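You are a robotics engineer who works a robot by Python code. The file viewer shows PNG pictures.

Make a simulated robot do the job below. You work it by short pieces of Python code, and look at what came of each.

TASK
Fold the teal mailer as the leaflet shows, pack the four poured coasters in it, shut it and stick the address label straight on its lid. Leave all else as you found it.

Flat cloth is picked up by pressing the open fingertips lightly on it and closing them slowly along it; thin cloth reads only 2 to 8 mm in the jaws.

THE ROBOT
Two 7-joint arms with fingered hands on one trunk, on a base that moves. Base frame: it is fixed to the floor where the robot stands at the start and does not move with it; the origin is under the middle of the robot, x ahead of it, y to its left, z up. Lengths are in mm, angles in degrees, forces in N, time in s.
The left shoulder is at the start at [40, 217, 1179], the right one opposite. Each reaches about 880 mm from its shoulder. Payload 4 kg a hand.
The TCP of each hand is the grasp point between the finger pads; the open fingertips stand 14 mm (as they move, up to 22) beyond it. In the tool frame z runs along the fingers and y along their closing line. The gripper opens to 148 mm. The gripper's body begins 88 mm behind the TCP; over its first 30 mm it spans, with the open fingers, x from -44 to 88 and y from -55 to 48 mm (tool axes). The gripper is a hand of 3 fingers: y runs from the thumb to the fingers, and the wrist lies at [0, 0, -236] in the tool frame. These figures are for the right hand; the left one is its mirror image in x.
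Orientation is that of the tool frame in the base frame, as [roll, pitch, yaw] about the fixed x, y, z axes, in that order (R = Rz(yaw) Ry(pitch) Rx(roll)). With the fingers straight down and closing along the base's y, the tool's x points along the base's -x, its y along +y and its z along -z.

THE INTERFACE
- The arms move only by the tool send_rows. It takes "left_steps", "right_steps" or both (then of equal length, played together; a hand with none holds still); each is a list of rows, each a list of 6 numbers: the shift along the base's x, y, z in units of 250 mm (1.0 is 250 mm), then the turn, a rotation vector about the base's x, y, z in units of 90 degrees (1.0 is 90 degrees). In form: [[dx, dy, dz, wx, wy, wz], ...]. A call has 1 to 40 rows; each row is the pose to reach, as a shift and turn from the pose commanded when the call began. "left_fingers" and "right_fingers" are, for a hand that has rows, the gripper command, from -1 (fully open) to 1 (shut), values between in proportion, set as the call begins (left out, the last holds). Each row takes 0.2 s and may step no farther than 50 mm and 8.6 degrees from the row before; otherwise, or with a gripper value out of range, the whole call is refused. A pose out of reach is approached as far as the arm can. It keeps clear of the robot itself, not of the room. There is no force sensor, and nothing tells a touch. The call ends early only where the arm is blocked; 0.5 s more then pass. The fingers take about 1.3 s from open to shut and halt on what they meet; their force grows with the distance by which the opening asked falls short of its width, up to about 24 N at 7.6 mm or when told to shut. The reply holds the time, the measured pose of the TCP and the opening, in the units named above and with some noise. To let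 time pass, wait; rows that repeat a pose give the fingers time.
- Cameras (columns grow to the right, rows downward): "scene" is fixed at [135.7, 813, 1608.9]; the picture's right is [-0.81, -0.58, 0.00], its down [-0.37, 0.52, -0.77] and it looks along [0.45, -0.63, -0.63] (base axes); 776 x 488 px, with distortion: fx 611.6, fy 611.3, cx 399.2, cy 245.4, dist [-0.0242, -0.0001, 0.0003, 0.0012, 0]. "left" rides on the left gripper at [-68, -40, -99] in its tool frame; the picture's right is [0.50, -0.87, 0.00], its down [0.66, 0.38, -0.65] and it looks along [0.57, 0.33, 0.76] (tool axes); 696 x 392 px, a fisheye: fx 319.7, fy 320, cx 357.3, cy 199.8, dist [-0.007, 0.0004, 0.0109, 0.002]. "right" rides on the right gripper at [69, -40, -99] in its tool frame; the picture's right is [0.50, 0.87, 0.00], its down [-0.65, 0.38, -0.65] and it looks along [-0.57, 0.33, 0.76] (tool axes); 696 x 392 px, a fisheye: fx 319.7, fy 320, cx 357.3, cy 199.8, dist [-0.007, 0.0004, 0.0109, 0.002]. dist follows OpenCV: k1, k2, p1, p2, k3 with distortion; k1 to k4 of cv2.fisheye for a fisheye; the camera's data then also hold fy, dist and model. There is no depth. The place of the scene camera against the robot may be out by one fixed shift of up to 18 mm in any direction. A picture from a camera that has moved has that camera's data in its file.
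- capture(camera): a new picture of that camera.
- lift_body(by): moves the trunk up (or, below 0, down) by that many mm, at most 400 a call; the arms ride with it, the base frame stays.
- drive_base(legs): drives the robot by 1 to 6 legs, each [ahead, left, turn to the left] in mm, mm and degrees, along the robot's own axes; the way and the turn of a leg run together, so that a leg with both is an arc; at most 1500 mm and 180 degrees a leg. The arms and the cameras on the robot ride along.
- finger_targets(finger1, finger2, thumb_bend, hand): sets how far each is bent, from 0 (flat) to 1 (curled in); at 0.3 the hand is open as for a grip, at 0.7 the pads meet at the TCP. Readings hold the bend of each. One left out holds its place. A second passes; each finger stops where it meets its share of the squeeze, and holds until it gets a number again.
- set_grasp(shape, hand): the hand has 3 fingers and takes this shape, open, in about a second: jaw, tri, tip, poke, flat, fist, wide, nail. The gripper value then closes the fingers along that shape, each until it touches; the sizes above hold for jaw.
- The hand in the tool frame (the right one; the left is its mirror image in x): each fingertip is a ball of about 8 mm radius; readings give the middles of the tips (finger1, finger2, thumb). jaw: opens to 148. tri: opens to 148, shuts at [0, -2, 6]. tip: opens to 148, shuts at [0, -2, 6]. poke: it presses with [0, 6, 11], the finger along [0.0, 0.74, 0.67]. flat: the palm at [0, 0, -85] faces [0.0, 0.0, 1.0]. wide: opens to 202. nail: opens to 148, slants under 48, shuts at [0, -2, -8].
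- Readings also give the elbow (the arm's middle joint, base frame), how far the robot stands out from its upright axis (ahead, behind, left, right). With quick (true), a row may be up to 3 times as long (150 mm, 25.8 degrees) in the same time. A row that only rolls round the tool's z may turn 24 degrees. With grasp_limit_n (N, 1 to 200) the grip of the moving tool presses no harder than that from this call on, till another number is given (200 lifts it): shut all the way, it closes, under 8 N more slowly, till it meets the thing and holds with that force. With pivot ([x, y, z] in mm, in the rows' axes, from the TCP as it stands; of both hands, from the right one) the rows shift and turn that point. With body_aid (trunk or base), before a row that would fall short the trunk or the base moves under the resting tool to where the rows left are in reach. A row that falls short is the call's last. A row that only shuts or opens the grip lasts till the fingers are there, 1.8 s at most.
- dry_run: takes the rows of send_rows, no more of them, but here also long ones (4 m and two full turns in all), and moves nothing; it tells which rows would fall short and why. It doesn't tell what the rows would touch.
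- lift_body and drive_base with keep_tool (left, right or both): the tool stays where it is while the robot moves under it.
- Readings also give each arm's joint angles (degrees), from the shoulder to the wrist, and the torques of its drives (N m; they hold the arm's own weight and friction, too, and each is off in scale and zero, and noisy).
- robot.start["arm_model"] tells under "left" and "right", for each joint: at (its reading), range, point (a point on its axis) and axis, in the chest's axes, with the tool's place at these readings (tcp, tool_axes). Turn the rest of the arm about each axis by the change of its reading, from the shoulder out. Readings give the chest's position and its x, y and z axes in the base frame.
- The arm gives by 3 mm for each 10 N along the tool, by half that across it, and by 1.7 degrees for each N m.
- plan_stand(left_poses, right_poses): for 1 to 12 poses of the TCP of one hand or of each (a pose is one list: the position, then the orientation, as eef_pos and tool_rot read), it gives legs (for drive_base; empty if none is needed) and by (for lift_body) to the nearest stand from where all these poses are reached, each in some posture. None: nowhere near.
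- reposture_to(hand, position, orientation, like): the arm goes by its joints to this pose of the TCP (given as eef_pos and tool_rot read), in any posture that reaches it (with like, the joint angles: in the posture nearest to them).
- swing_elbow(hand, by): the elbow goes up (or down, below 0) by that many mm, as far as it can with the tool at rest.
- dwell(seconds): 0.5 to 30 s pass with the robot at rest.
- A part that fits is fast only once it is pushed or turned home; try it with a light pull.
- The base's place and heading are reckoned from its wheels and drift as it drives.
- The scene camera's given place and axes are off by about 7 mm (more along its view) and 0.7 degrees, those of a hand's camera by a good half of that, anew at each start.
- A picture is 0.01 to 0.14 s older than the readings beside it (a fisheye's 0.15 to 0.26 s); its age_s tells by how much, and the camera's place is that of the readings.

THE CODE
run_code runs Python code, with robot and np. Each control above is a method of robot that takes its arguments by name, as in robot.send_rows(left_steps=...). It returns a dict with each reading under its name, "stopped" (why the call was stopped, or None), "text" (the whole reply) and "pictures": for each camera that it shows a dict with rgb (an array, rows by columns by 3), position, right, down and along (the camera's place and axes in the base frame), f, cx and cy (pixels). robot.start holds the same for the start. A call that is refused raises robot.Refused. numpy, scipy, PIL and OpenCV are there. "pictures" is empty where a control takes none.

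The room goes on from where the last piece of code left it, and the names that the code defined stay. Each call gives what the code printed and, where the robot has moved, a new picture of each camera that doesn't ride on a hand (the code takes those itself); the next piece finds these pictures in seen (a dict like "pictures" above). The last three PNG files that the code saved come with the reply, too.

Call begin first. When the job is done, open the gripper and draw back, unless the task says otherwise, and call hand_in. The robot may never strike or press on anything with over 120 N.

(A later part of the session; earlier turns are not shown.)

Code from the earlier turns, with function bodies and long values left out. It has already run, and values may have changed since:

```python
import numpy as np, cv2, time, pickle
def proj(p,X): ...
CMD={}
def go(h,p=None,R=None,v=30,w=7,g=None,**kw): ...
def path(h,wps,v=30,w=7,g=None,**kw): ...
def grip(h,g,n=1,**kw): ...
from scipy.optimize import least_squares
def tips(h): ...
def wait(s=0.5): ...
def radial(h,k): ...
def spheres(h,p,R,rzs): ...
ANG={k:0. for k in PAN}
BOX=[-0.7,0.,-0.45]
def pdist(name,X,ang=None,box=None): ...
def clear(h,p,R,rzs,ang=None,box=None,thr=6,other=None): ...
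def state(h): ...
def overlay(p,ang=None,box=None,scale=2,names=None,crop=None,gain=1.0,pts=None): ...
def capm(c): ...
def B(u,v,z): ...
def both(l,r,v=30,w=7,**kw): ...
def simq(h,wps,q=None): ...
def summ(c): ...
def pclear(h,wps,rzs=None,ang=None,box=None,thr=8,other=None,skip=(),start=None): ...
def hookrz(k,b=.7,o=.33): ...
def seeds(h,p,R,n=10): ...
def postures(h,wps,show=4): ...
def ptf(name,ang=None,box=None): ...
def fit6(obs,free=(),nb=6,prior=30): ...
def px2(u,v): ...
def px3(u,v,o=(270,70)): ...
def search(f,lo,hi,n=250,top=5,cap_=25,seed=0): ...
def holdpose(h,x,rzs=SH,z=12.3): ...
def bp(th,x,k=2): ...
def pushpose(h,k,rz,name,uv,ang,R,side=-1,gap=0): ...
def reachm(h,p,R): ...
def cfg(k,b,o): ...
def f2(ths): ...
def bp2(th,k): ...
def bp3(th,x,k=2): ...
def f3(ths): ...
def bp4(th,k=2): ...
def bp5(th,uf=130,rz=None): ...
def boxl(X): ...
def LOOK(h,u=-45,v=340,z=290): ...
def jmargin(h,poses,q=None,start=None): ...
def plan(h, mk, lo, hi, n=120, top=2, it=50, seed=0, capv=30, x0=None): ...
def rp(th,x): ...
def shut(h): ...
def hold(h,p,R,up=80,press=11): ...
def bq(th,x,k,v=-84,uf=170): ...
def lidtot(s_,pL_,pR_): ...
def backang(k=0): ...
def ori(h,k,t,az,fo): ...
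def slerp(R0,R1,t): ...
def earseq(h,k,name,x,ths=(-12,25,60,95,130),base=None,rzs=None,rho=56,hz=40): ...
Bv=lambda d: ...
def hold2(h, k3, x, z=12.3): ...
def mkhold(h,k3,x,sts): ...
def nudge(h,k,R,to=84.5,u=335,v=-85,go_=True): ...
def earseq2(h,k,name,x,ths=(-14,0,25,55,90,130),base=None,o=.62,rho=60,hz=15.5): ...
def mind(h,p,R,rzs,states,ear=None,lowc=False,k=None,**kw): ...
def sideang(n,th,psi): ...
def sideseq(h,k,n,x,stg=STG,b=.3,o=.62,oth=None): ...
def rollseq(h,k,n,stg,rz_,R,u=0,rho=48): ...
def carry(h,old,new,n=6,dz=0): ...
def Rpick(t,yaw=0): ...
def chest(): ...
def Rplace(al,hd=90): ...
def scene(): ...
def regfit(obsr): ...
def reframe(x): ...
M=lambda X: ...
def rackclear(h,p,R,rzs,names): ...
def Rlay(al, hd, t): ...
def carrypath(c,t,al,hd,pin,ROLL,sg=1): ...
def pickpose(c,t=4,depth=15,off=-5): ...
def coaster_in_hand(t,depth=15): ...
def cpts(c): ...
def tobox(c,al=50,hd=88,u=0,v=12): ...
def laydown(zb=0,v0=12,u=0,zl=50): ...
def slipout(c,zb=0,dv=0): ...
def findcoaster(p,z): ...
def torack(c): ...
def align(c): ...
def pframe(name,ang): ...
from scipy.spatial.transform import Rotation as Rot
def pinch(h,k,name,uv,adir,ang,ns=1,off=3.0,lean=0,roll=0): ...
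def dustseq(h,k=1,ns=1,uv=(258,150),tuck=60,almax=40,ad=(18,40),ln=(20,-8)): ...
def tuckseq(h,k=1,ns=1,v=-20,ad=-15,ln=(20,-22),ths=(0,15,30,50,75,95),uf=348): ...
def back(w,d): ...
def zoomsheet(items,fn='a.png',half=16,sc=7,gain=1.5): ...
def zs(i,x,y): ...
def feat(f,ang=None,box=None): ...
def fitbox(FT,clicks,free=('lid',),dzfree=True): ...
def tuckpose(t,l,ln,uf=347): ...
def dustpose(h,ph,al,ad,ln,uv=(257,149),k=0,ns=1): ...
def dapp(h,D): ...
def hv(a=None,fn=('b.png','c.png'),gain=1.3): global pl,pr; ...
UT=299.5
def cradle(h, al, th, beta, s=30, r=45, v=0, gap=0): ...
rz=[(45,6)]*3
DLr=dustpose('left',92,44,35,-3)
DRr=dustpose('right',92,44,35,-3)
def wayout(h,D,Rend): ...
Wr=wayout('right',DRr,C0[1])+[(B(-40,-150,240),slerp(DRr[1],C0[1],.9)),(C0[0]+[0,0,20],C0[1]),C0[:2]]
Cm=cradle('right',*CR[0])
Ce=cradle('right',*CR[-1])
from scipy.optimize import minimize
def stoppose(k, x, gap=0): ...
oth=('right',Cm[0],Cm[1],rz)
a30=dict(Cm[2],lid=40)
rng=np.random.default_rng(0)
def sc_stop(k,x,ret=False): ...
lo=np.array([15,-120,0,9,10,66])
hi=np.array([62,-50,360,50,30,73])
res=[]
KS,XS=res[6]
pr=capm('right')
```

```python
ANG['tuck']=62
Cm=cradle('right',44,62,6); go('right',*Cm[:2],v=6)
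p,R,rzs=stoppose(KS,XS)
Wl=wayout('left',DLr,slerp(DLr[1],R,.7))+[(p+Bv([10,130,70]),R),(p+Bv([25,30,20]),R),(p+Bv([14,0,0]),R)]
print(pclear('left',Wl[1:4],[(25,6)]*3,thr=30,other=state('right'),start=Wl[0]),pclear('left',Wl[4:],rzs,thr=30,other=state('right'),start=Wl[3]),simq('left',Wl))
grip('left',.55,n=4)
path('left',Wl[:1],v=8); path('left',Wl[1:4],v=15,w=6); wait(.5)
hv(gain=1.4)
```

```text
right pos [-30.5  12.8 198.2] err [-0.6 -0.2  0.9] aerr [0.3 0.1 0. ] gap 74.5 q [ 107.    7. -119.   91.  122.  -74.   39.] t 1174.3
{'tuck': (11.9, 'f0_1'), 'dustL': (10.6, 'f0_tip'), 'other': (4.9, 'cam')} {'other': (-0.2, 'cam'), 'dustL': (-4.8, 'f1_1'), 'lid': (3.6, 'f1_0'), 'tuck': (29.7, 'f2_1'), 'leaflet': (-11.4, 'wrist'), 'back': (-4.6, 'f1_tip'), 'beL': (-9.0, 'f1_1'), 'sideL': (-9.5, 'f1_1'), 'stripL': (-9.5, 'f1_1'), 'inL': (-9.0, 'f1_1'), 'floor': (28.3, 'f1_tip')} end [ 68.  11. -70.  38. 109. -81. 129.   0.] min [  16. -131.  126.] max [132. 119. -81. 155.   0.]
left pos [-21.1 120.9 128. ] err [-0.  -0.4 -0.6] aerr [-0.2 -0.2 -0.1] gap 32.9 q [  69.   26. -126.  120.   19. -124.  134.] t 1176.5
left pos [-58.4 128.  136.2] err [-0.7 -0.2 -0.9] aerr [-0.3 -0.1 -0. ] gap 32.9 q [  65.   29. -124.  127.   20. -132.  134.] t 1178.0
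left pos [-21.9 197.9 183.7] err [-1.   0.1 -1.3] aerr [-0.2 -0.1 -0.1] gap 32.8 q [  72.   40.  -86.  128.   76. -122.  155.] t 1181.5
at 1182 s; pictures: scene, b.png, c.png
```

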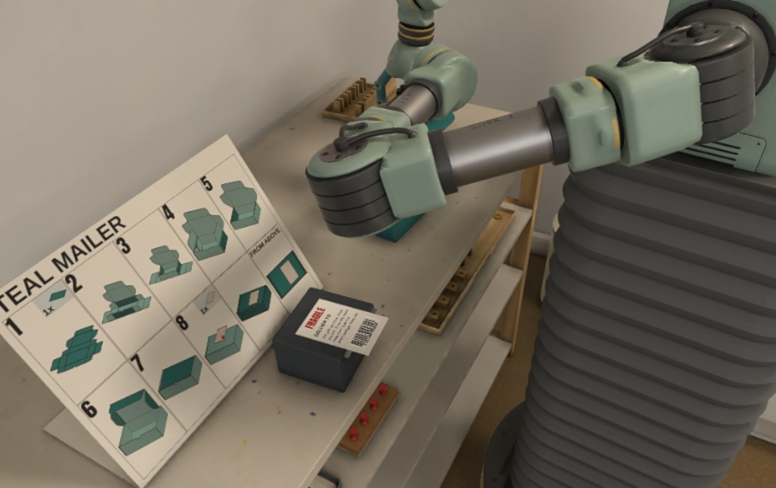

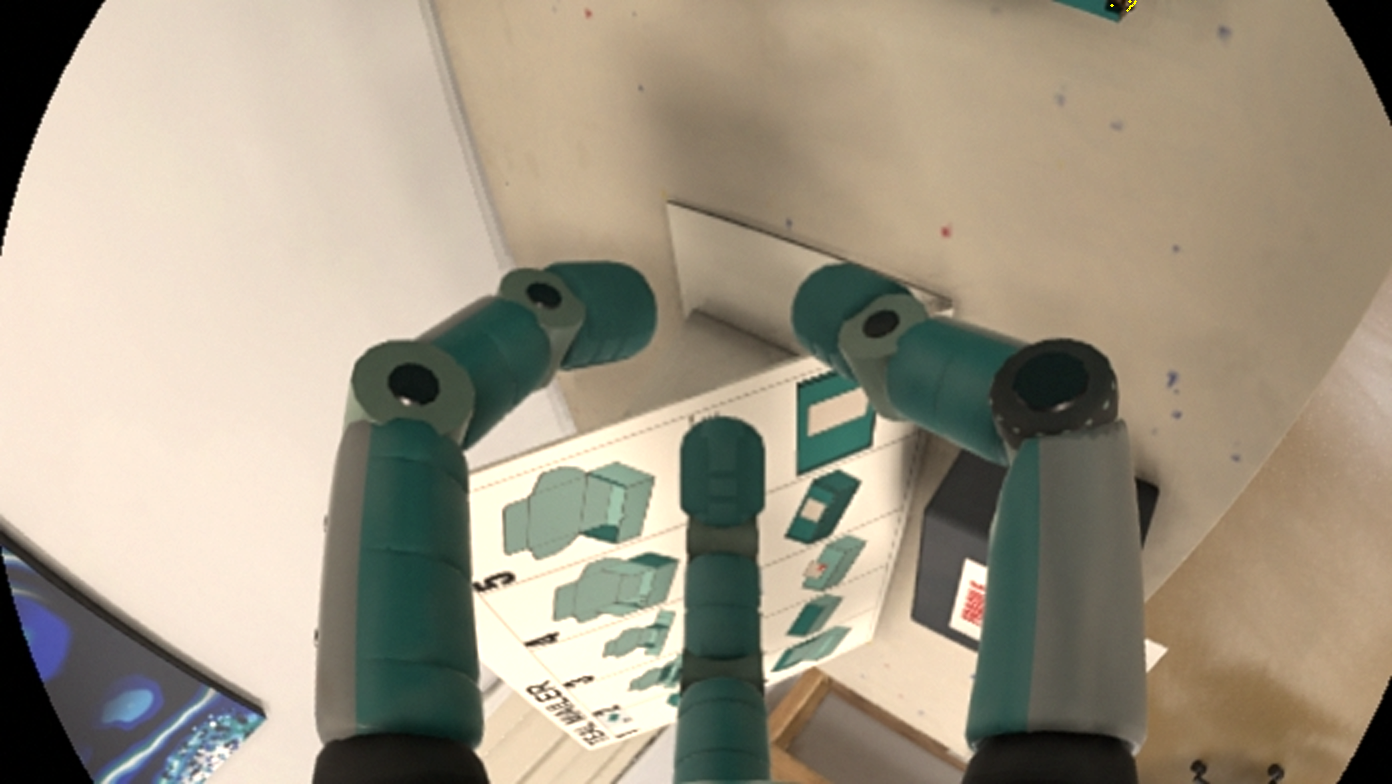

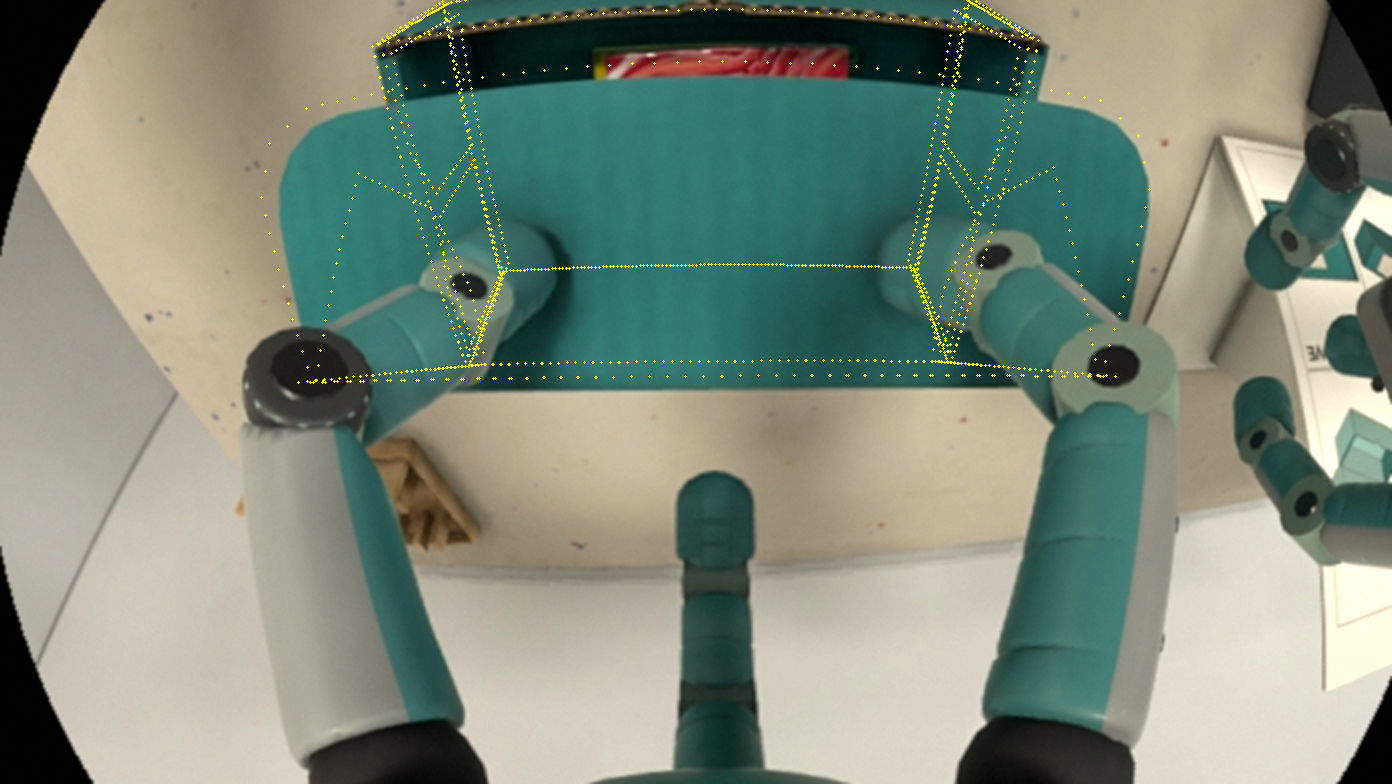

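```python
print(boxl(np.array([p+R.apply(radial('left',j)*XS[3]+[0,0,6]) for j in range(3)])).round(0), boxl(p-R.apply([0,0,236])))
print(summ(clear('left',p,R,rzs,thr=25,other=state('right'))))
pc,Rc=CMD['left']; print(boxl(pc),(R*Rc.inv()).as_rotvec(degrees=True))
def mk(x):
    return [(B(*x[0:3]),slerp(Rc,R,x[3])),(B(*x[4:7]),slerp(Rc,R,x[7])),(p+Bv([x[8],x[9],x[10]]),R),(p+Bv([14,0,8]),R)]
for x in ([30,185,200,.4, 105,130,170,.85, 25,0,35],[20,175,210,.3, 100,120,180,.7, 25,0,40],[40,170,190,.2, 115,110,160,.6, 25,0,30]):
    W=mk(x); print(pclear('left',W,[(35,6)]*3,thr=30,other=state('right')),simq('left',W))
```

```text
[[134.  90.  48.]
 [ 52.  92.  40.]
 [ 88.  26.  72.]] [ 72.8 167.7 273.5]
{'back': (-0.2, 'f2_2'), 'lid': (-0.2, 'f2_2'), 'beL': (-8.2, 'f1_1'), 'sideL': (-9.0, 'f1_1'), 'stripL': (-9.5, 'f1_1'), 'inL': (-9.0, 'f1_1'), 'dustL': (-5.1, 'f1_1')}
[-35. 185. 185.] [-48.4  41.4  46.4]
{'other': (1.1, 'cam'), 'lid': (-9.6, 'f1_1'), 'dustL': (-9.4, 'f1_1'), 'back': (-8.9, 'f1_2'), 'beL': (-2.6, 'f1_1'), 'sideL': (-0.9, 'f1_1'), 'stripL': (-7.3, 'f1_1'), 'inL': (-7.3, 'f1_1')} end [ 66.  11. -64.  40. 105. -85. 132.   0.] min [  83. -115.  132.] max [120. 109. -85. 153.   0.]
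{'other': (0.4, 'cam'), 'lid': (-9.1, 'f1_2'), 'tuck': (28.3, 'f2_1'), 'dustL': (-9.4, 'f1_1'), 'back': (-8.5, 'f1_2'), 'beL': (-2.6, 'f1_1'), 'sideL': (-0.9, 'f1_1'), 'stripL': (-7.3, 'f1_1'), 'inL': (-7.3, 'f1_1')} end [ 66.  11. -63.  40. 104. -85. 132.   0.] min [  85. -116.  132.] max [118. 106. -85. 153.   0.]
{'other': (-5.6, 'cam'), 'tuck': (18.8, 'f2_1'), 'lid': (-9.1, 'f1_1'), 'dustL': (-9.4, 'f1_1'), 'back': (-8.8, 'f1_2'), 'beL': (-2.6, 'f1_1'), 'sideL': (-0.9, 'f1_1'), 'stripL': (-7.3, 'f1_1'), 'inL': (-7.3, 'f1_1')} end [ 66.  11. -62.  40. 103. -86. 132.   0.] min [  80. -115.  131.] max [117. 105. -86. 150.   0.]
at 1182 s; pictures: none, as the robot has not moved
```

```python
CR=[(44,62,6),(46,78,6),(50,92,4),(55,108,1),(62,108,8),(68,107,14),(74,104,19)]
CP=[cradle('right',*x) for x in CR]
OT=[spheres('right',q[0],q[1],rz) for q in (CP[0],CP[3],CP[6])]; X2=np.vstack([o[0] for o in OT]); r2=np.concatenate([o[1] for o in OT])
def stoppose(k,x,gap=0):
    R=ori('left',k,x[0],x[1],x[2]); rzs=[(x[3],6)]*3; dz=max(0,x[5]-75); du=np.sqrt(9.5**2-dz**2)
    return B(76.3+2.6+du+gap,x[4],x[5])-R.apply(radial('left',k)*x[3]+[0,0,6]),R,rzs
a30=dict(ANG,lid=42)
def sc_stop(k,x,ret=False):
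    p,R,rzs=stoppose(k,x); X,r,nm=spheres('left',p,R,rzs); own=np.array([m=='f%d_tip'%k for m in nm]); tipn=np.array([m.endswith('_tip') or m.endswith('_2') for m in nm])
    d=np.min([pdist(n,X,a30) for n in ('back','lid','sideL','stripL','dustL','tuck')],0)-r-1.4
    XL=boxl(X); inside=(XL[:,0]<76)&(np.abs(XL[:,1])<118)&(XL[:,2]<75+(76-XL[:,0])*1.1); d=np.where(inside,-20-np.abs(d),d)
    d=np.where(own,99,np.where(tipn,d*5+8,d)); m=d.min(); wh=nm[d.argmin()]
    dt=(X[:,2]-r).min()-5
    do=(np.linalg.norm(X[:,None]-X2[None],axis=2)-r[:,None]-r2[None]).min()-15
    re=(625-reachm('left',p,R))*.5
    return (round(float(m),1),wh,round(dt),round(do),round(re)) if ret else min(m,dt,do,re,15)
lo=np.array([10,-120,0,9,10,66]); hi=np.array([62,-10,360,55,32,78]); res=[]
for k in (0,1,2):
    xs=rng.uniform(lo,hi,(300,6)); s=np.array([sc_stop(k,x) for x in xs])
    for i in np.argsort(-s)[:3]:
        o=minimize(lambda x:-sc_stop(k,np.clip(x,lo,hi)),xs[i],method='Nelder-Mead',options=dict(maxfev=220,initial_simplex=np.vstack([xs[i],xs[i]+np.diag((hi-lo)*.08)])))
        x=np.clip(o.x,lo,hi); p,R,rzs=stoppose(k,x)
        Wl=[(p+Bv([10,110,90]),R),(p+Bv([20,0,15]),R),(p,R)]
        print(len(res),k,x.round(0),sc_stop(k,x,True),simq('left',Wl)); res.append((k,x))
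```

```text
0 0 [ 29. -83. 101.  41.  20.  74.] (1.7, 'f0_2', 61, 2, 2) end [  87.   11. -128.   56.  163.  -37.  171.   48.] min [  84. -123.  163.] max [122. 163. -37. 171.  52.]
1 0 [ 24. -57. 205.  53.  15.  76.] (2.0, 'f0_2', 49, 35, 2) end [ 73.   9. -84.  43. 107. -68. -47.   0.] min [  65. -112.  -54.] max [125. 116. -64. 136.   0.]
2 0 [ 19. -76. 109.  43.  22.  71.] (-1.4, 'f0_2', 59, 2, -1) end [  96.    6. -146.   70.  163.  -12.  171.   81.] min [  83. -132.  165.] max [122. 163. -12. 171.  88.]
3 1 [ 22. -58. 236.  55.  23.  78.] (7.3, 'f1_1', 38, 38, 7) end [ 90. -22. 139.  49. -84. -61. 159.   0.] min [ -84. -163.  159.] max [122.  88. -61. 171.  16.]
4 1 [ 16. -43. 235.  55.  17.  78.] (7.4, 'f1_1', 49, 31, 7) end [  92.  -22.  146.   46. -104.  -56.  170.    5.] min [-104. -163.  160.] max [122.  86. -56. 171.  14.]
5 1 [ 20. -69. 229.  32.  27.  78.] (3.8, 'f1_1', 49, 31, 4) end [ 90. -22. 139.  45. -87. -67. 160.   0.] min [ -87. -163.  160.] max [122.  89. -67. 171.  22.]
6 2 [ 12. -42. 235.  41.  21.  78.] (5.3, 'f1_1', 56, 26, 5) end [ 70.   7. -73.  47.  93. -89. 117.   0.] min [  82. -112.  111.] max [114. 104. -88. 146.   0.]
7 2 [ 15. -50. 233.  45.  25.  76.] (4.9, 'f2_2', 50, 32, 5) end [ 69.   9. -72.  47.  94. -86. 111.   0.] min [  80. -112.  105.] max [117. 105. -86. 146.   0.]
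8 2 [ 30. -70. 231.  43.  18.  78.] (4.2, 'f2_1', 34, 35, 4) end [ 65.  13. -67.  46. 103. -75.  91.   0.] min [  79. -107.   86.] max [117. 114. -75. 142.   0.]
at 1182 s; pictures: none, as the robot has not moved
```

```python
KS,XS=2,np.array([14,-46,234,45,22,76.]); p,R,rzs=stoppose(KS,XS); print(sc_stop(KS,XS,True))
print(boxl(np.array([p+R.apply(radial('left',j)*XS[3]+[0,0,6]) for j in range(3)])).round(0), boxl(p-R.apply([0,0,236])))
print(summ(clear('left',p,R,rzs,thr=25,other=state('right'))))
def mk(x):
    return [(B(*x[0:3]),slerp(Rc,R,x[3])),(B(*x[4:7]),slerp(Rc,R,x[7])),(p+Bv([x[8],x[9],x[10]]),R),(p+Bv([14,0,8]),R)]
print(summ(clear('left',pc,Rc,[(25,6)]*3,thr=45,other=state('right'))))
for x in ([10,200,185,.4, 95,150,160,.9, 18,20,40],[30,195,175,.3, 105,140,150,.8, 18,20,40],[20,205,190,.6, 90,150,160,1, 18,20,40]):
    W=mk(x); print(pclear('left',W,[(35,6)]*3,thr=40,other=state('right')),simq('left',W))
```

```text
(3.6, 'f2_2', 51, 30, 6)
[[159.  54.  83.]
 [ 98.  98.  64.]
 [ 88.  22.  76.]] [ 74.5 100.2 309. ]
{'back': (-0.4, 'f2_2'), 'lid': (-0.5, 'f2_2'), 'beL': (4.2, 'f1_2'), 'sideL': (5.8, 'f1_2'), 'stripL': (8.3, 'f1_2'), 'inL': (8.4, 'f1_2'), 'dustL': (4.1, 'f1_2')}
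{'other': (5.7, 'cam')}
{'other': (4.1, 'cam'), 'lid': (19.7, 'f2_2'), 'tuck': (32.6, 'f2_1'), 'dustL': (22.4, 'f1_2'), 'back': (19.7, 'f2_2'), 'beL': (24.5, 'f1_2'), 'sideL': (25.9, 'f1_1'), 'stripL': (27.8, 'f1_2'), 'inL': (27.8, 'f1_2')} end [ 71.   5. -71.  40.  94. -87. 109.   0.] min [  81. -113.  109.] max [119. 100. -87. 147.   0.]
{'other': (0.7, 'cam'), 'lid': (19.7, 'f2_2'), 'tuck': (31.1, 'f2_1'), 'dustL': (22.4, 'f1_2'), 'back': (19.7, 'f2_2'), 'beL': (24.5, 'f1_2'), 'sideL': (25.9, 'f1_1'), 'stripL': (27.8, 'f1_2'), 'inL': (27.8, 'f1_2')} end [ 71.   5. -70.  40.  93. -87. 109.   0.] min [  78. -112.  109.] max [118.  96. -87. 145.   0.]
{'other': (4.7, 'cam'), 'lid': (19.7, 'f2_2'), 'dustL': (22.4, 'f1_2'), 'back': (19.7, 'f2_2'), 'beL': (24.5, 'f1_2'), 'sideL': (25.9, 'f1_1'), 'stripL': (27.8, 'f1_2'), 'inL': (27.8, 'f1_2')} end [ 71.   5. -71.  40.  94. -86. 109.   0.] min [  82. -113.  109.] max [120. 104. -86. 148.   0.]
at 1182 s; pictures: none, as the robot has not moved
```

```python
W=[(pc+Bv([0,30,-5]),Rc),(B(25,215,180),slerp(Rc,R,.6)),(B(92,155,155),R),(p+Bv([18,20,40]),R),(p+Bv([14,0,8]),R)]
c_=pclear('left',W[1:],[(45,6)]*3,thr=40,other=state('right'),start=W[0]); print(c_,simq('left',W))
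if min(v[0] for v in c_.values())>14:
    path('left',W[:2],v=15,w=5); path('left',W[2:],v=15,w=5,g=0); wait(.5)
    print(boxl(tips('left'))); hv(gain=1.4)
```

```text
{'other': (26.9, 'cam'), 'leaflet': (31.9, 'f1_tip'), 'lid': (15.5, 'f2_2'), 'dustL': (19.6, 'f1_2'), 'back': (15.5, 'f2_2'), 'beL': (20.1, 'f1_2'), 'sideL': (21.2, 'f1_2'), 'stripL': (24.3, 'f1_2'), 'inL': (24.3, 'f1_2')} end [ 72.   5. -72.  40.  95. -86. 109.   0.] min [  73. -117.  109.] max [128. 104. -86. 149.   0.]
left pos [ 39.4 224.2 178.9] err [-1.7  0.7 -1.1] aerr [ 0.  -0.1 -0. ] gap 32.8 q [  73.   42.  -76.  103.   93. -101.  134.] t 1184.4
left pos [131.1  61.   87.9] err [-1.8  0.3 -0.1] aerr [-0.1  0.1 -0.2] gap 73.7 q [ 71.   7. -72.  43.  94. -87. 111.] t 1189.2
[[170.8  53.8  89.6]
 [109.9  99.5  71.5]
 [100.5  23.   83.7]]
Traceback (most recent call last):
  File "code248", line 5, in <module>
    print(boxl(tips('left'))); hv(gain=1.4)
                               ~~^^^^^^^^^^
  File "code234", line 9, in hv
    pl=capm('left'); pr=capm('right'); overlay(pl,ang=a,gain=gain).save(fn[0]); overlay(pr,ang=a,gain=gain).save(fn[1])
TypeError: 'scipy.spatial.transform._rotation.Rotation' object is not callable
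at 1190 s; pictures: scene
```

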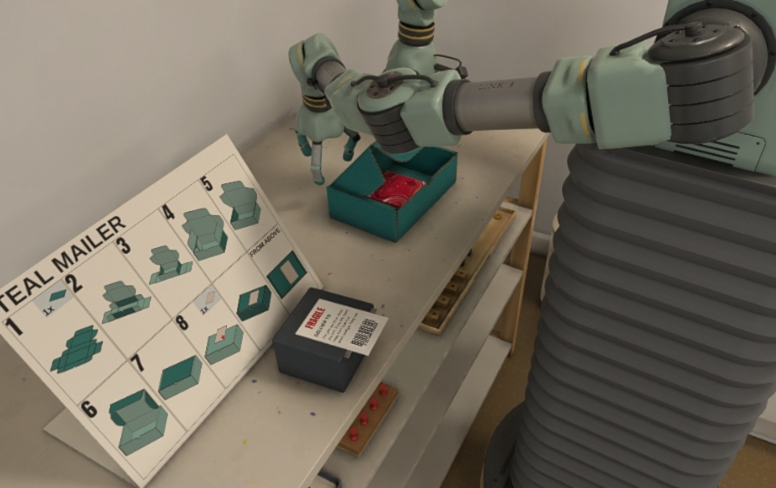

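```python
import dis, types
def gl(code):
    s={i.argval for i in dis.get_instructions(code) if i.opname in('LOAD_GLOBAL','LOAD_NAME')}
    for c_ in code.co_consts:
        if isinstance(c_,types.CodeType): s|=gl(c_)
    return s
U={n:gl(f.__code__) for n,f in list(globals().items()) if isinstance(f,types.FunctionType) and f.__code__.co_filename.startswith('code')}
mine='Rc pc mk back feat zs pinch hv up o F P P2 res lo hi rz oth othe X2 r2 DS CR CP Cm Ce C0 FT ZS DL DR AL AR TK SL SR UT OT KS XS rng x xl xr a b W Wl Wr Wp pl pr sc t0 p0 R0 l0 dl dr pR RR cradle wayout clicks U gl ALT x0 rzs pframe'.split()
for m in mine:
    us=[(n,globals()[n].__code__.co_filename) for n,s in U.items() if m in s and int(globals()[n].__code__.co_filename[4:])<200]
    if us: print(m,us)
for n,s in U.items():
    if 'Rc' in s and int(globals()[n].__code__.co_filename[4:])<200:
        ins=list(dis.get_instructions(globals()[n])); 
        for i,q in enumerate(ins):
            if q.argval=='Rc': print(n,' '.join(str(z.argrepr) or z.opname for z in ins[max(0,i-10):i+12]))
```

```text
CP [('calshots', 'code21'), ('match', 'code23'), ('resid', 'code23')]
x [('M', 'code186')]
at 1190 s; pictures: none, as the robot has not moved
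```

```python
rots=[n for n,v in globals().items() if isinstance(v,Rot)]
for n,s in U.items():
    if s&set(rots): print(n,globals()[n].__code__.co_filename,s&set(rots))
print(type(capm),type(overlay),U.get('capm'),U.get('cap'),U.get('overlay'))
import traceback
try: q=capm('left'); print('cap ok'); overlay(q); print('ov ok')
except Exception as e:
    tb=e.__traceback__
    while tb: print(tb.tb_frame.f_code.co_name,tb.tb_frame.f_code.co_filename,tb.tb_lineno); tb=tb.tb_next
```

```text
chest code180 {'WR'}
shiftframe code49 {'WR'}
mk code247 {'R', 'Rc'}
tobox code192 {'ROLL'}
laydown code193 {'RL'}
slipout code194 {'ROLL'}
torack code195 {'ROLL'}
align code195 {'ROLL'}
<class 'function'> <class 'function'> None None None
<module> code250 6
capm <string> 18
cap <string> 22
rawW <string> 12
at 1190 s; pictures: none, as the robot has not moved
```

```python
U={n:gl(f.__code__) for n,f in list(globals().items()) if isinstance(f,types.FunctionType) and (f.__code__.co_filename.startswith('code') or f.__code__.co_filename=='<string>')}
for m in mine+rots:
    us=[n for n,s in U.items() if m in s and globals()[n].__code__.co_filename=='<string>']
    if us: print(m,type(globals()[m]).__name__,us)
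for n,s in U.items():
    if 'Rc' in s and n!='mk':
        ins=list(dis.get_instructions(globals()[n])); print(n,' '.join(str(z.argrepr) or z.opname for z in ins)[:1800]); print()
```

```text
Rc Rotation ['ray', 'proj', 'rawW']
Rc Rotation ['ray', 'proj', 'rawW']
WR Rotation ['meas', 'rows_of', 'repost', 'toW', 'toB', 'rawW']
ray RESUME np array PUSH_NULL uv float CALL reshape + NULL|self -1 1 2 CALL uv p 'model' BINARY_SUBSCR 'fisheye' bool(==) to L3 uv None None BUILD_SLICE 0 0 BUILD_TUPLE BINARY_SUBSCR p 'cx' BINARY_SUBSCR - p 'f' BINARY_SUBSCR / x, uv None None BUILD_SLICE 0 1 BUILD_TUPLE BINARY_SUBSCR p 'cy' BINARY_SUBSCR - p 'fy' BINARY_SUBSCR / y np hypot PUSH_NULL x, y CALL td, td copy + NULL|self CALL th, p 'dist' BINARY_SUBSCR k range + NULL 20 CALL GET_ITER to L2 i td 1 k 0 BINARY_SUBSCR th 2 ** * + k 1 BINARY_SUBSCR th 4 ** * + k 2 BINARY_SUBSCR th 6 ** * + k 3 BINARY_SUBSCR th 8 ** * + / th to L1 END_FOR POP_TOP np sin PUSH_NULL th CALL np maximum PUSH_NULL td 1e-09 CALL / s np stack PUSH_NULL x, s * y, s * np cos PUSH_NULL th CALL BUILD_LIST 1 CALL d to L4 cv2 undistortPoints PUSH_NULL uv Kof + NULL p CALL np array PUSH_NULL p 'dist' BINARY_SUBSCR float CALL CALL None None BUILD_SLICE 0 BUILD_TUPLE BINARY_SUBSCR n np c_ n np ones PUSH_NULL len + NULL n CALL CALL BUILD_TUPLE BINARY_SUBSCR d, d np linalg norm + NULL|self d 1 ('axis',) CALL_KW None None BUILD_SLICE None BUILD_TUPLE BINARY_SUBSCR /= d d Rc + NULL p CALL @ RETURN_VALUE

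proj RESUME np array PUSH_NULL X float CALL reshape + NULL|self -1 3 CALL X, X p 'position' BINARY_SUBSCR - Rc + NULL p CALL T @ c p 'dist' BINARY_SUBSCR k p 'model' BINARY_SUBSCR 'fisheye' bool(==) to L1 np hypot PUSH_NULL c None None BUILD_SLICE 0 BUILD_TUPLE BINARY_SUBSCR c None None BUILD_SLICE 1 BUILD_TUPLE BINARY_SUBSCR CALL r np arctan2 PUSH_NULL r, c None None BUILD_SLICE 2 BUILD_TUPLE BINARY_SUBSCR CALL th th 1 k 0 BINARY_SUBSCR th 2 ** * + k 1 BINARY_SUBSCR th 4 ** * + k 2 BINARY_SUBSCR th 6 ** * + k 3 BINARY_SUBSCR th 8 ** * + * td td np maximum PUSH_NULL r 1e-09 CALL / s np stack PUSH_NULL p 'f' BINARY_SUBSCR c None None BUILD_SLICE 0 BUILD_TUPLE BINARY_SUBSCR * s * p 'cx' BINARY_SUBSCR + p 'fy' BINARY_SUBSCR c None None BUILD_SLICE 1 BUILD_TUPLE BINARY_SUBSCR * s * p 'cy' BINARY_SUBSCR + BUILD_LIST 1 CALL RETURN_VALUE c None None BUILD_SLICE 0 BUILD_TUPLE BINARY_SUBSCR c None None BUILD_SLICE 2 BUILD_TUPLE BINARY_SUBSCR / x, c None None BUILD_SLICE 1 BUILD_TUPLE BINARY_SUBSCR c None None BUILD_SLICE 2 BUILD_TUPLE BINARY_SUBSCR / y, x x * y, y * + r2 1 k 0 BINARY_SUBSCR r2 * + k 1 BINARY_SUBSCR r2 2 ** * + k 4 BINARY_SUBSCR r2 3 ** * + f x, f * 2 k 2 BINARY_SUBSCR * x * y * + k 3 BINARY_SUBSCR r2 2 x * x * + * + xd, y f * k 2 BINARY_SUBSCR r2 2 y * y * + * + 2 k 3 BINARY_SUBSCR * x * y * + yd np stack PUSH_NULL p 'f' BINARY_SUBSCR xd * p 'cx' BINARY_SUBSCR + p 'fy' BINARY_SUBSCR yd * p 'cy' BINARY_SUBSCR + BUILD_LIST 1 CALL RETURN_VALUE

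rawW RESUME dict + NULL p CALL q, c q 'cam' STORE_SUBSCR toW + NULL p 'position' BINARY_SUBSCR CALL q 'pos0' STORE_SUBSCR WR inv + NULL|self CALL apply + NULL|self Rc + NULL p CALL CALL M np linalg svd + NULL|self M CALL UNPACK_SEQUENCE U, _ Vt, U Vt @ q 'R0' STORE_SUBSCR recal + NULL q CALL RETURN_VALUE
at 1190 s; pictures: none, as the robot has not moved
```

```python
def Rc(p): return np.array([p['right'],p['down'],p['along']],float)
PROT={n for s in U.values() for n in s if n in globals()}; print(sorted(n for n in PROT if len(n)<=3))
hv(gain=1.4)
sc=scene(); overlay(sc,scale=6,crop=(285,90,475,255),gain=1.4).save('a.png')
```

```text
['AM', 'ANG', 'B', 'BOX', 'BR', 'BT', 'Bv', 'CAL', 'CMD', 'CP', 'CT', 'CY', 'F0', 'HYP', 'Kof', 'OB', 'OBS', 'PAN', 'R', 'RL', 'RP', 'Rc', 'Rot', 'Rx', 'Ry', 'Rz', 'SC0', 'SH', 'ST', 'TT', 'UT', 'WO', 'WR', 'X2', 'ZB', 'ZS', '_FC', '_JC', 'a30', 'azv', 'bp', 'bp3', 'cap', 'cfg', 'cv2', 'dis', 'dry', 'fk', 'gl', 'go', 'h', 'hR', 'ik', 'iks', 'k', 'np', 'ori', 'p', 'pl', 'pp', 'pr', 'ptf', 'r2', 'ray', 'ref', 'rep', 'rpy', 'rzb', 'tau', 'toB', 'toW', 'tp', 'upd', 'x', 'zs']
at 1190 s; pictures: b.png, c.png, a.png
```

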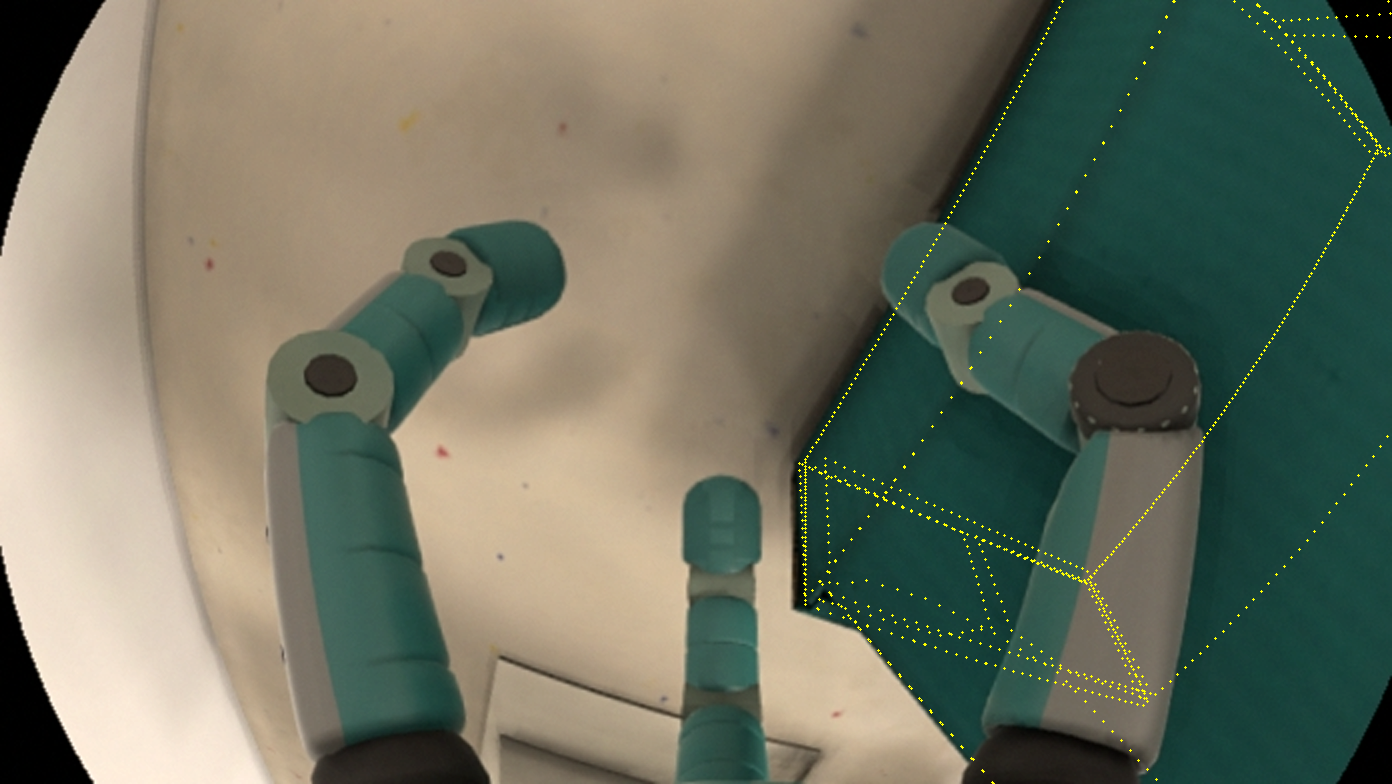

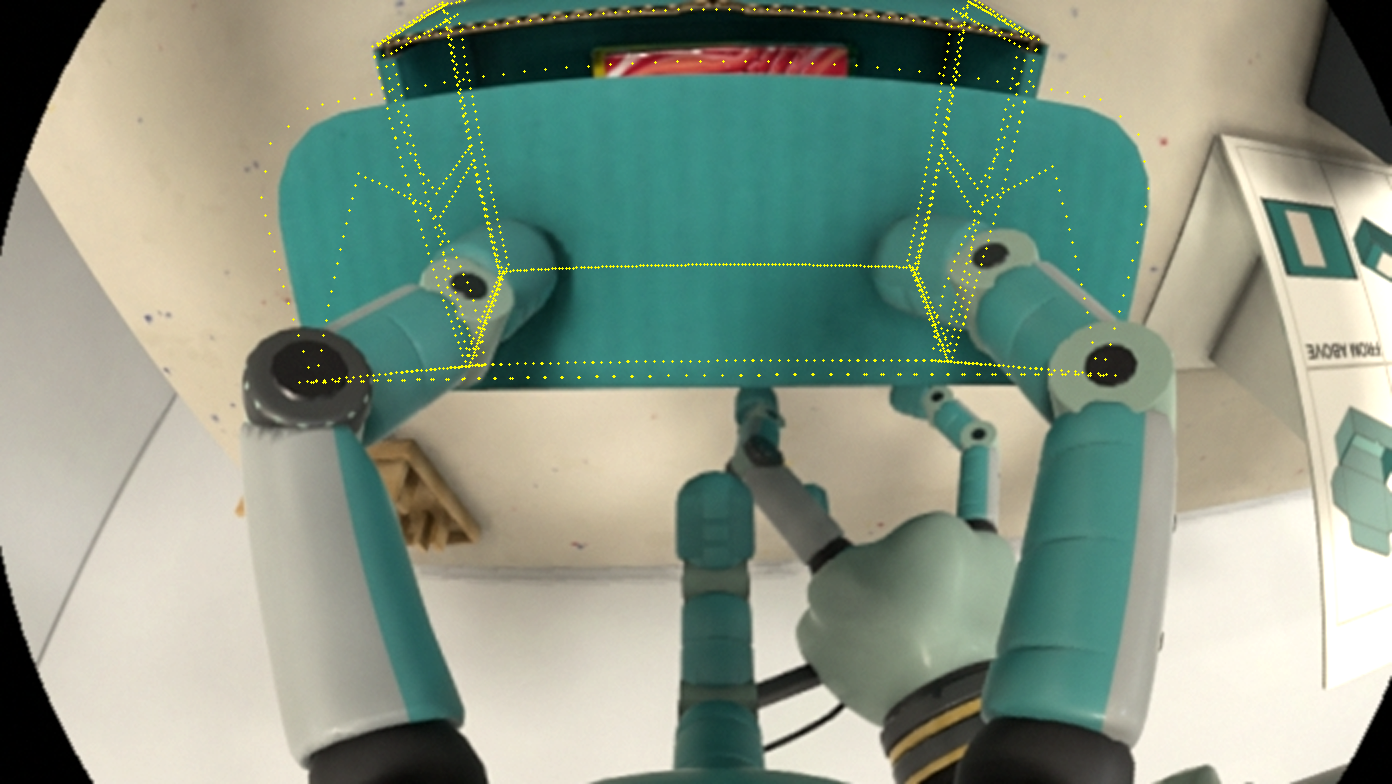

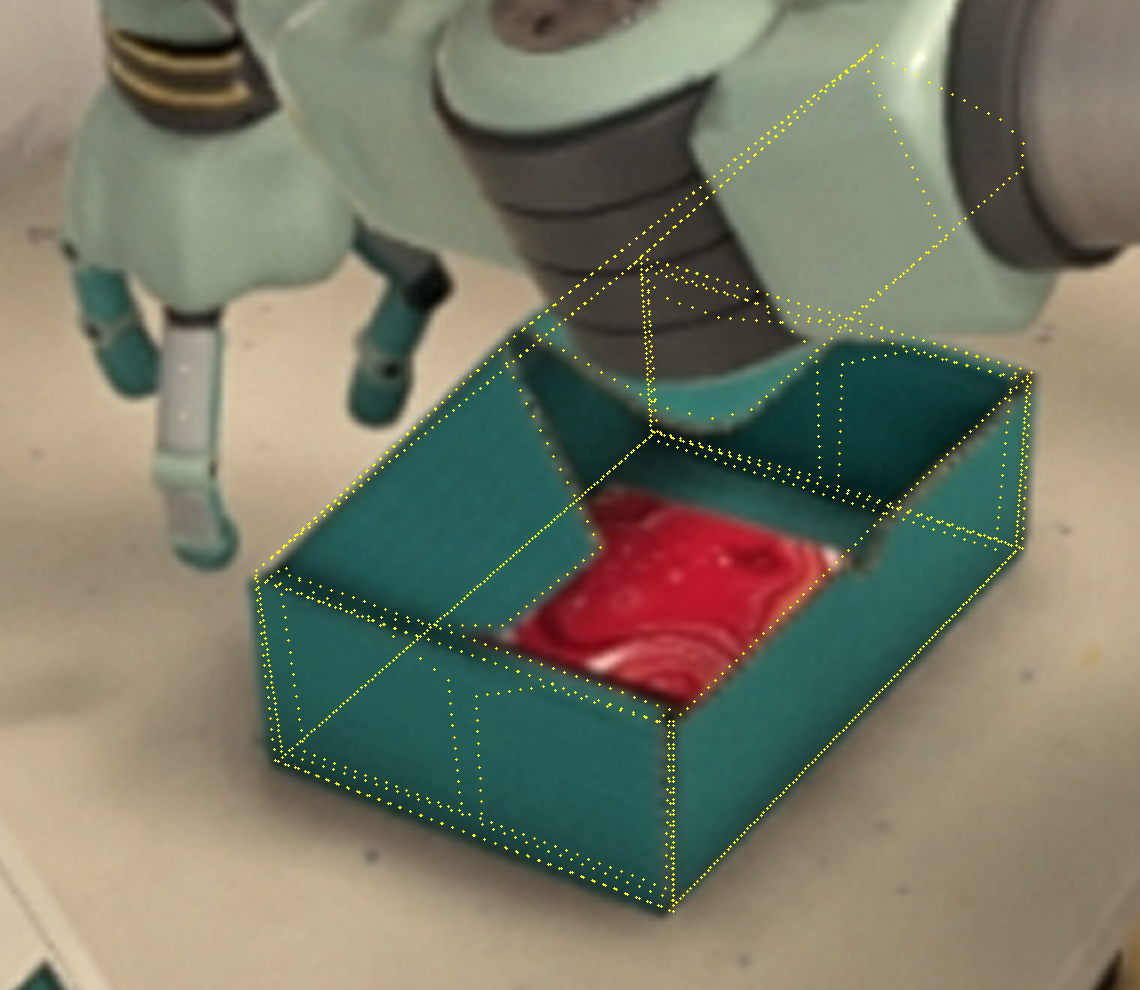

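```python
p,R,rzs=stoppose(KS,XS)
go('left',p+Bv([2,0,-1]),R,v=5)
print(boxl(tips('left')))
CRP=[cradle('right',*x) for x in CR]
path('right',[w[:2] for w in CRP[1:4]],v=5,w=2); wait(.5)
print(boxl(tips('right')),boxl(tips('left')))
a=CRP[3][2]; hv(a,gain=1.4)
sc=scene(); overlay(sc,ang=a,scale=6,crop=(285,90,475,255),gain=1.4,names=['lid','tuck','front','dustL']).save('a.png')
```

```text
left pos [120.5  61.1  77.9] err [-0.4 -0.4 -1.1] aerr [-0.1  0.1 -0.2] gap 73.7 q [ 70.   9. -72.  49.  93. -87. 115.] t 1190.8
[[160.4  53.3  79.9]
 [ 99.6  99.   61.7]
 [ 90.2  22.5  73.8]]
right pos [-39.6  12.5 148.9] err [-3.6 -0.9  1.9] aerr [-0.1  0.2  0.4] gap 74.4 q [ 100.    6. -120.   86.  123.  -74.   35.] t 1193.4
[[-63.5  36.8 142.4]
 [  4.6  -1.  144. ]
 [-62.8 -40.6 142.1]] [[160.2  52.9  80.3]
 [ 99.3  98.5  62.2]
 [ 90.   22.   74.3]]
at 1194 s; pictures: scene, b.png, c.png, a.png
```

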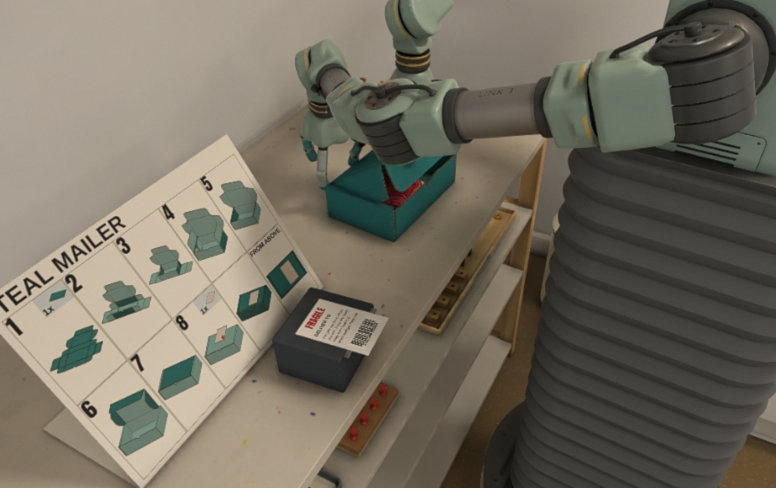

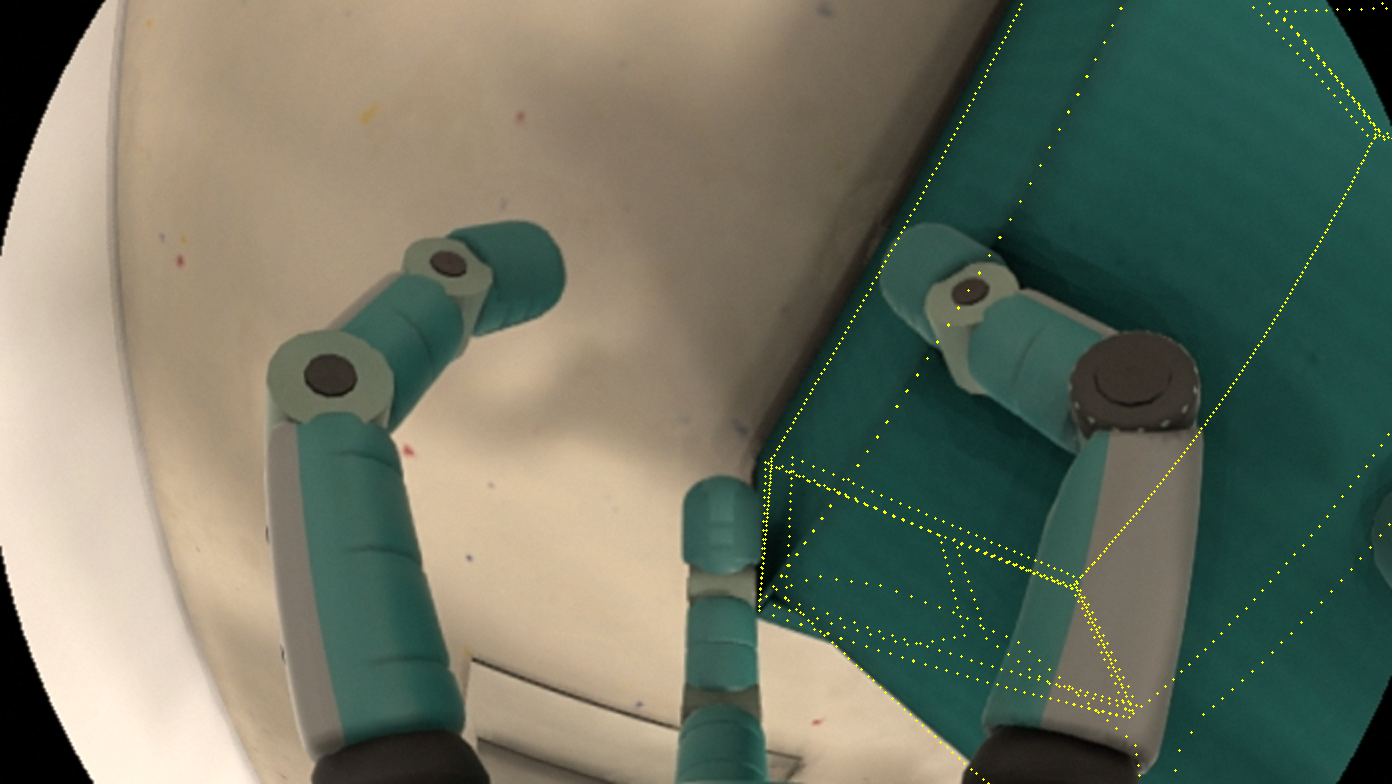

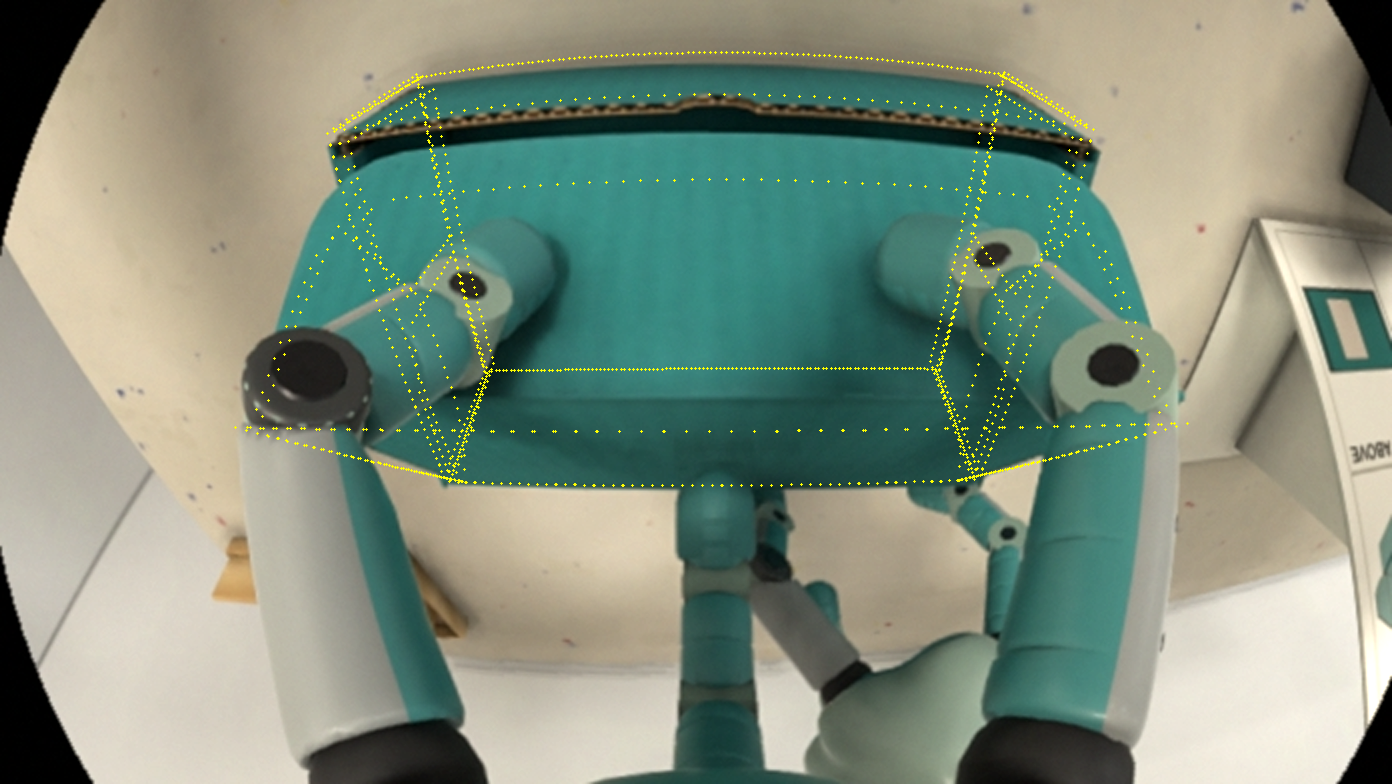

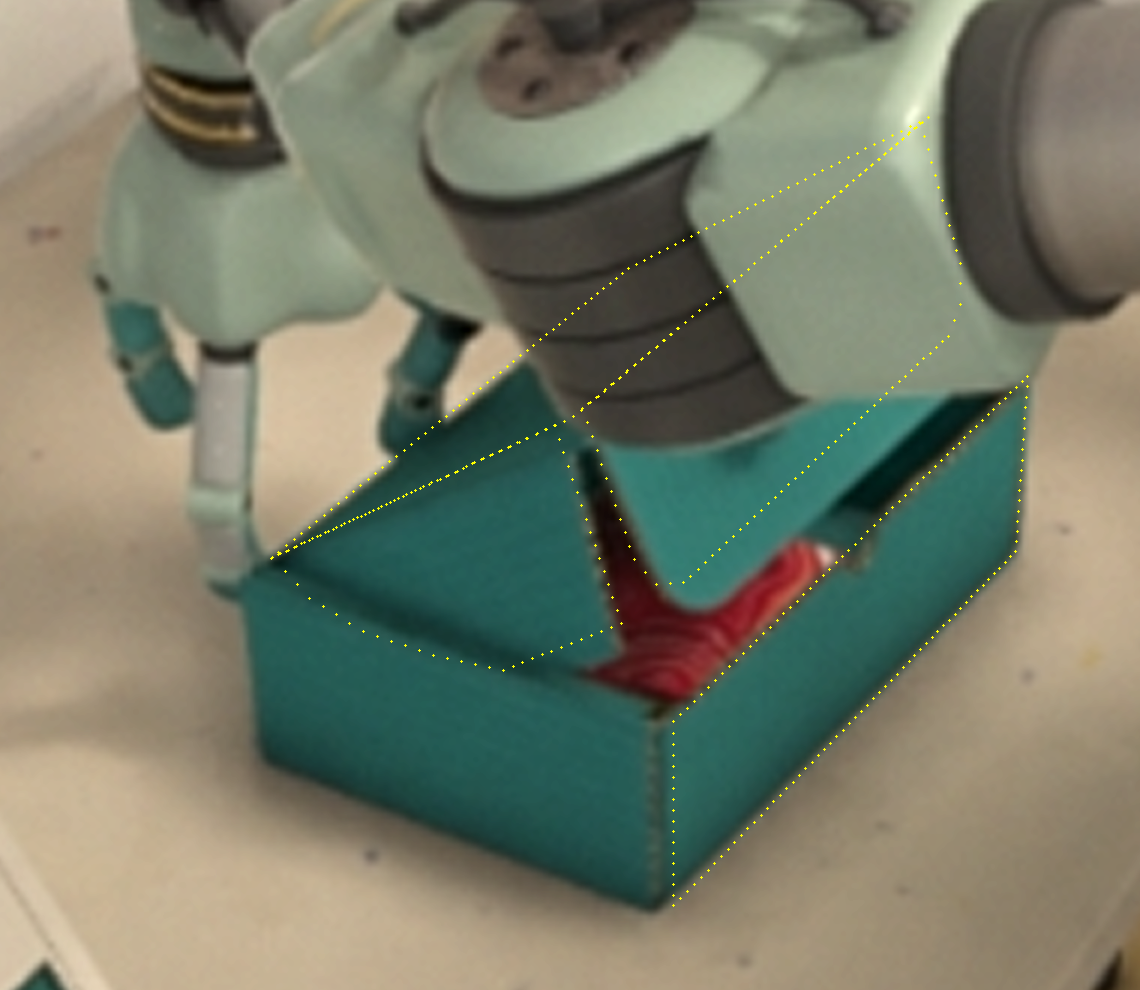

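```python
def rowof(p_,X): return proj(p_,X)[0][1]*2
def fitlt(p_,y_bot,y_top,y_cre,y_tip):
    def f(x):
        bx=list(np.array(BOX)+np.r_[Bv([x[0],0,0])[:2],0]); a=dict(ANG,lid=x[1],tuck=x[2])
        r=[rowof(p_,feat(('B',-77.8,0,0),a,bx))-y_bot,rowof(p_,feat(('front',-148.5,40,0),a,bx))-y_top,rowof(p_,feat(('lid',UT,0,-1.5),a,bx))-y_cre]
        return r+[rowof(p_,feat(('tuck',UT+68,0,-1.5),a,bx))-y_tip if y_tip else x[2]-100]
    s=least_squares(f,[0,58,100]); print(s.x.round(1),s.fun.round(1)); return s.x
x_=fitlt(pr,65,113,398,132)
a=dict(ANG,lid=x_[1],tuck=x_[2]); bx=list(np.array(BOX)+np.r_[Bv([x_[0],0,0])[:2],0])
print('tip',boxl(feat(('tuck',UT+68,0,-1.5),a,bx))-[x_[0],0,0],'wall top',boxl(feat(('front',-148.5,40,1.5),a,bx))-[x_[0],0,0],'hinge',boxl(feat(('lid',150,0,0),a,bx))-[x_[0],0,0])
o,F=pframe('tuck',a); print('tips in tuck frame',((tips('right')-Bv([x_[0],0,0])-o)@F.T-[UT,0,0]).round(1))
o,F=pframe('lid',a); print('tips in lid frame',((tips('right')-Bv([x_[0],0,0])-o)@F.T-[UT,0,0]).round(1))
overlay(pr,ang=a,box=bx,gain=1.4,names=['lid','tuck','front']).save('c.png')
overlay(sc,ang=a,box=bx,scale=6,crop=(285,90,475,255),gain=1.4,names=['lid','tuck','front','dustL']).save('a.png')
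```

```text
[ 5.5 59.5 96.4] [-4.5  3.3  0.   0. ]
tip [-78.5  -0.   95.8] wall top [-76.1  40.   74.5] hinge [78.9 -0.  76. ]
tips in tuck frame [[ 22.   36.8 -13.5]
 [ -9.4  -1.   47. ]
 [ 22.  -40.6 -12.7]]
tips in lid frame [[ 11.   36.8  23.3]
 [-45.6  -1.  -14.5]
 [ 10.1 -40.6  23.3]]
at 1194 s; pictures: c.png, a.png
```

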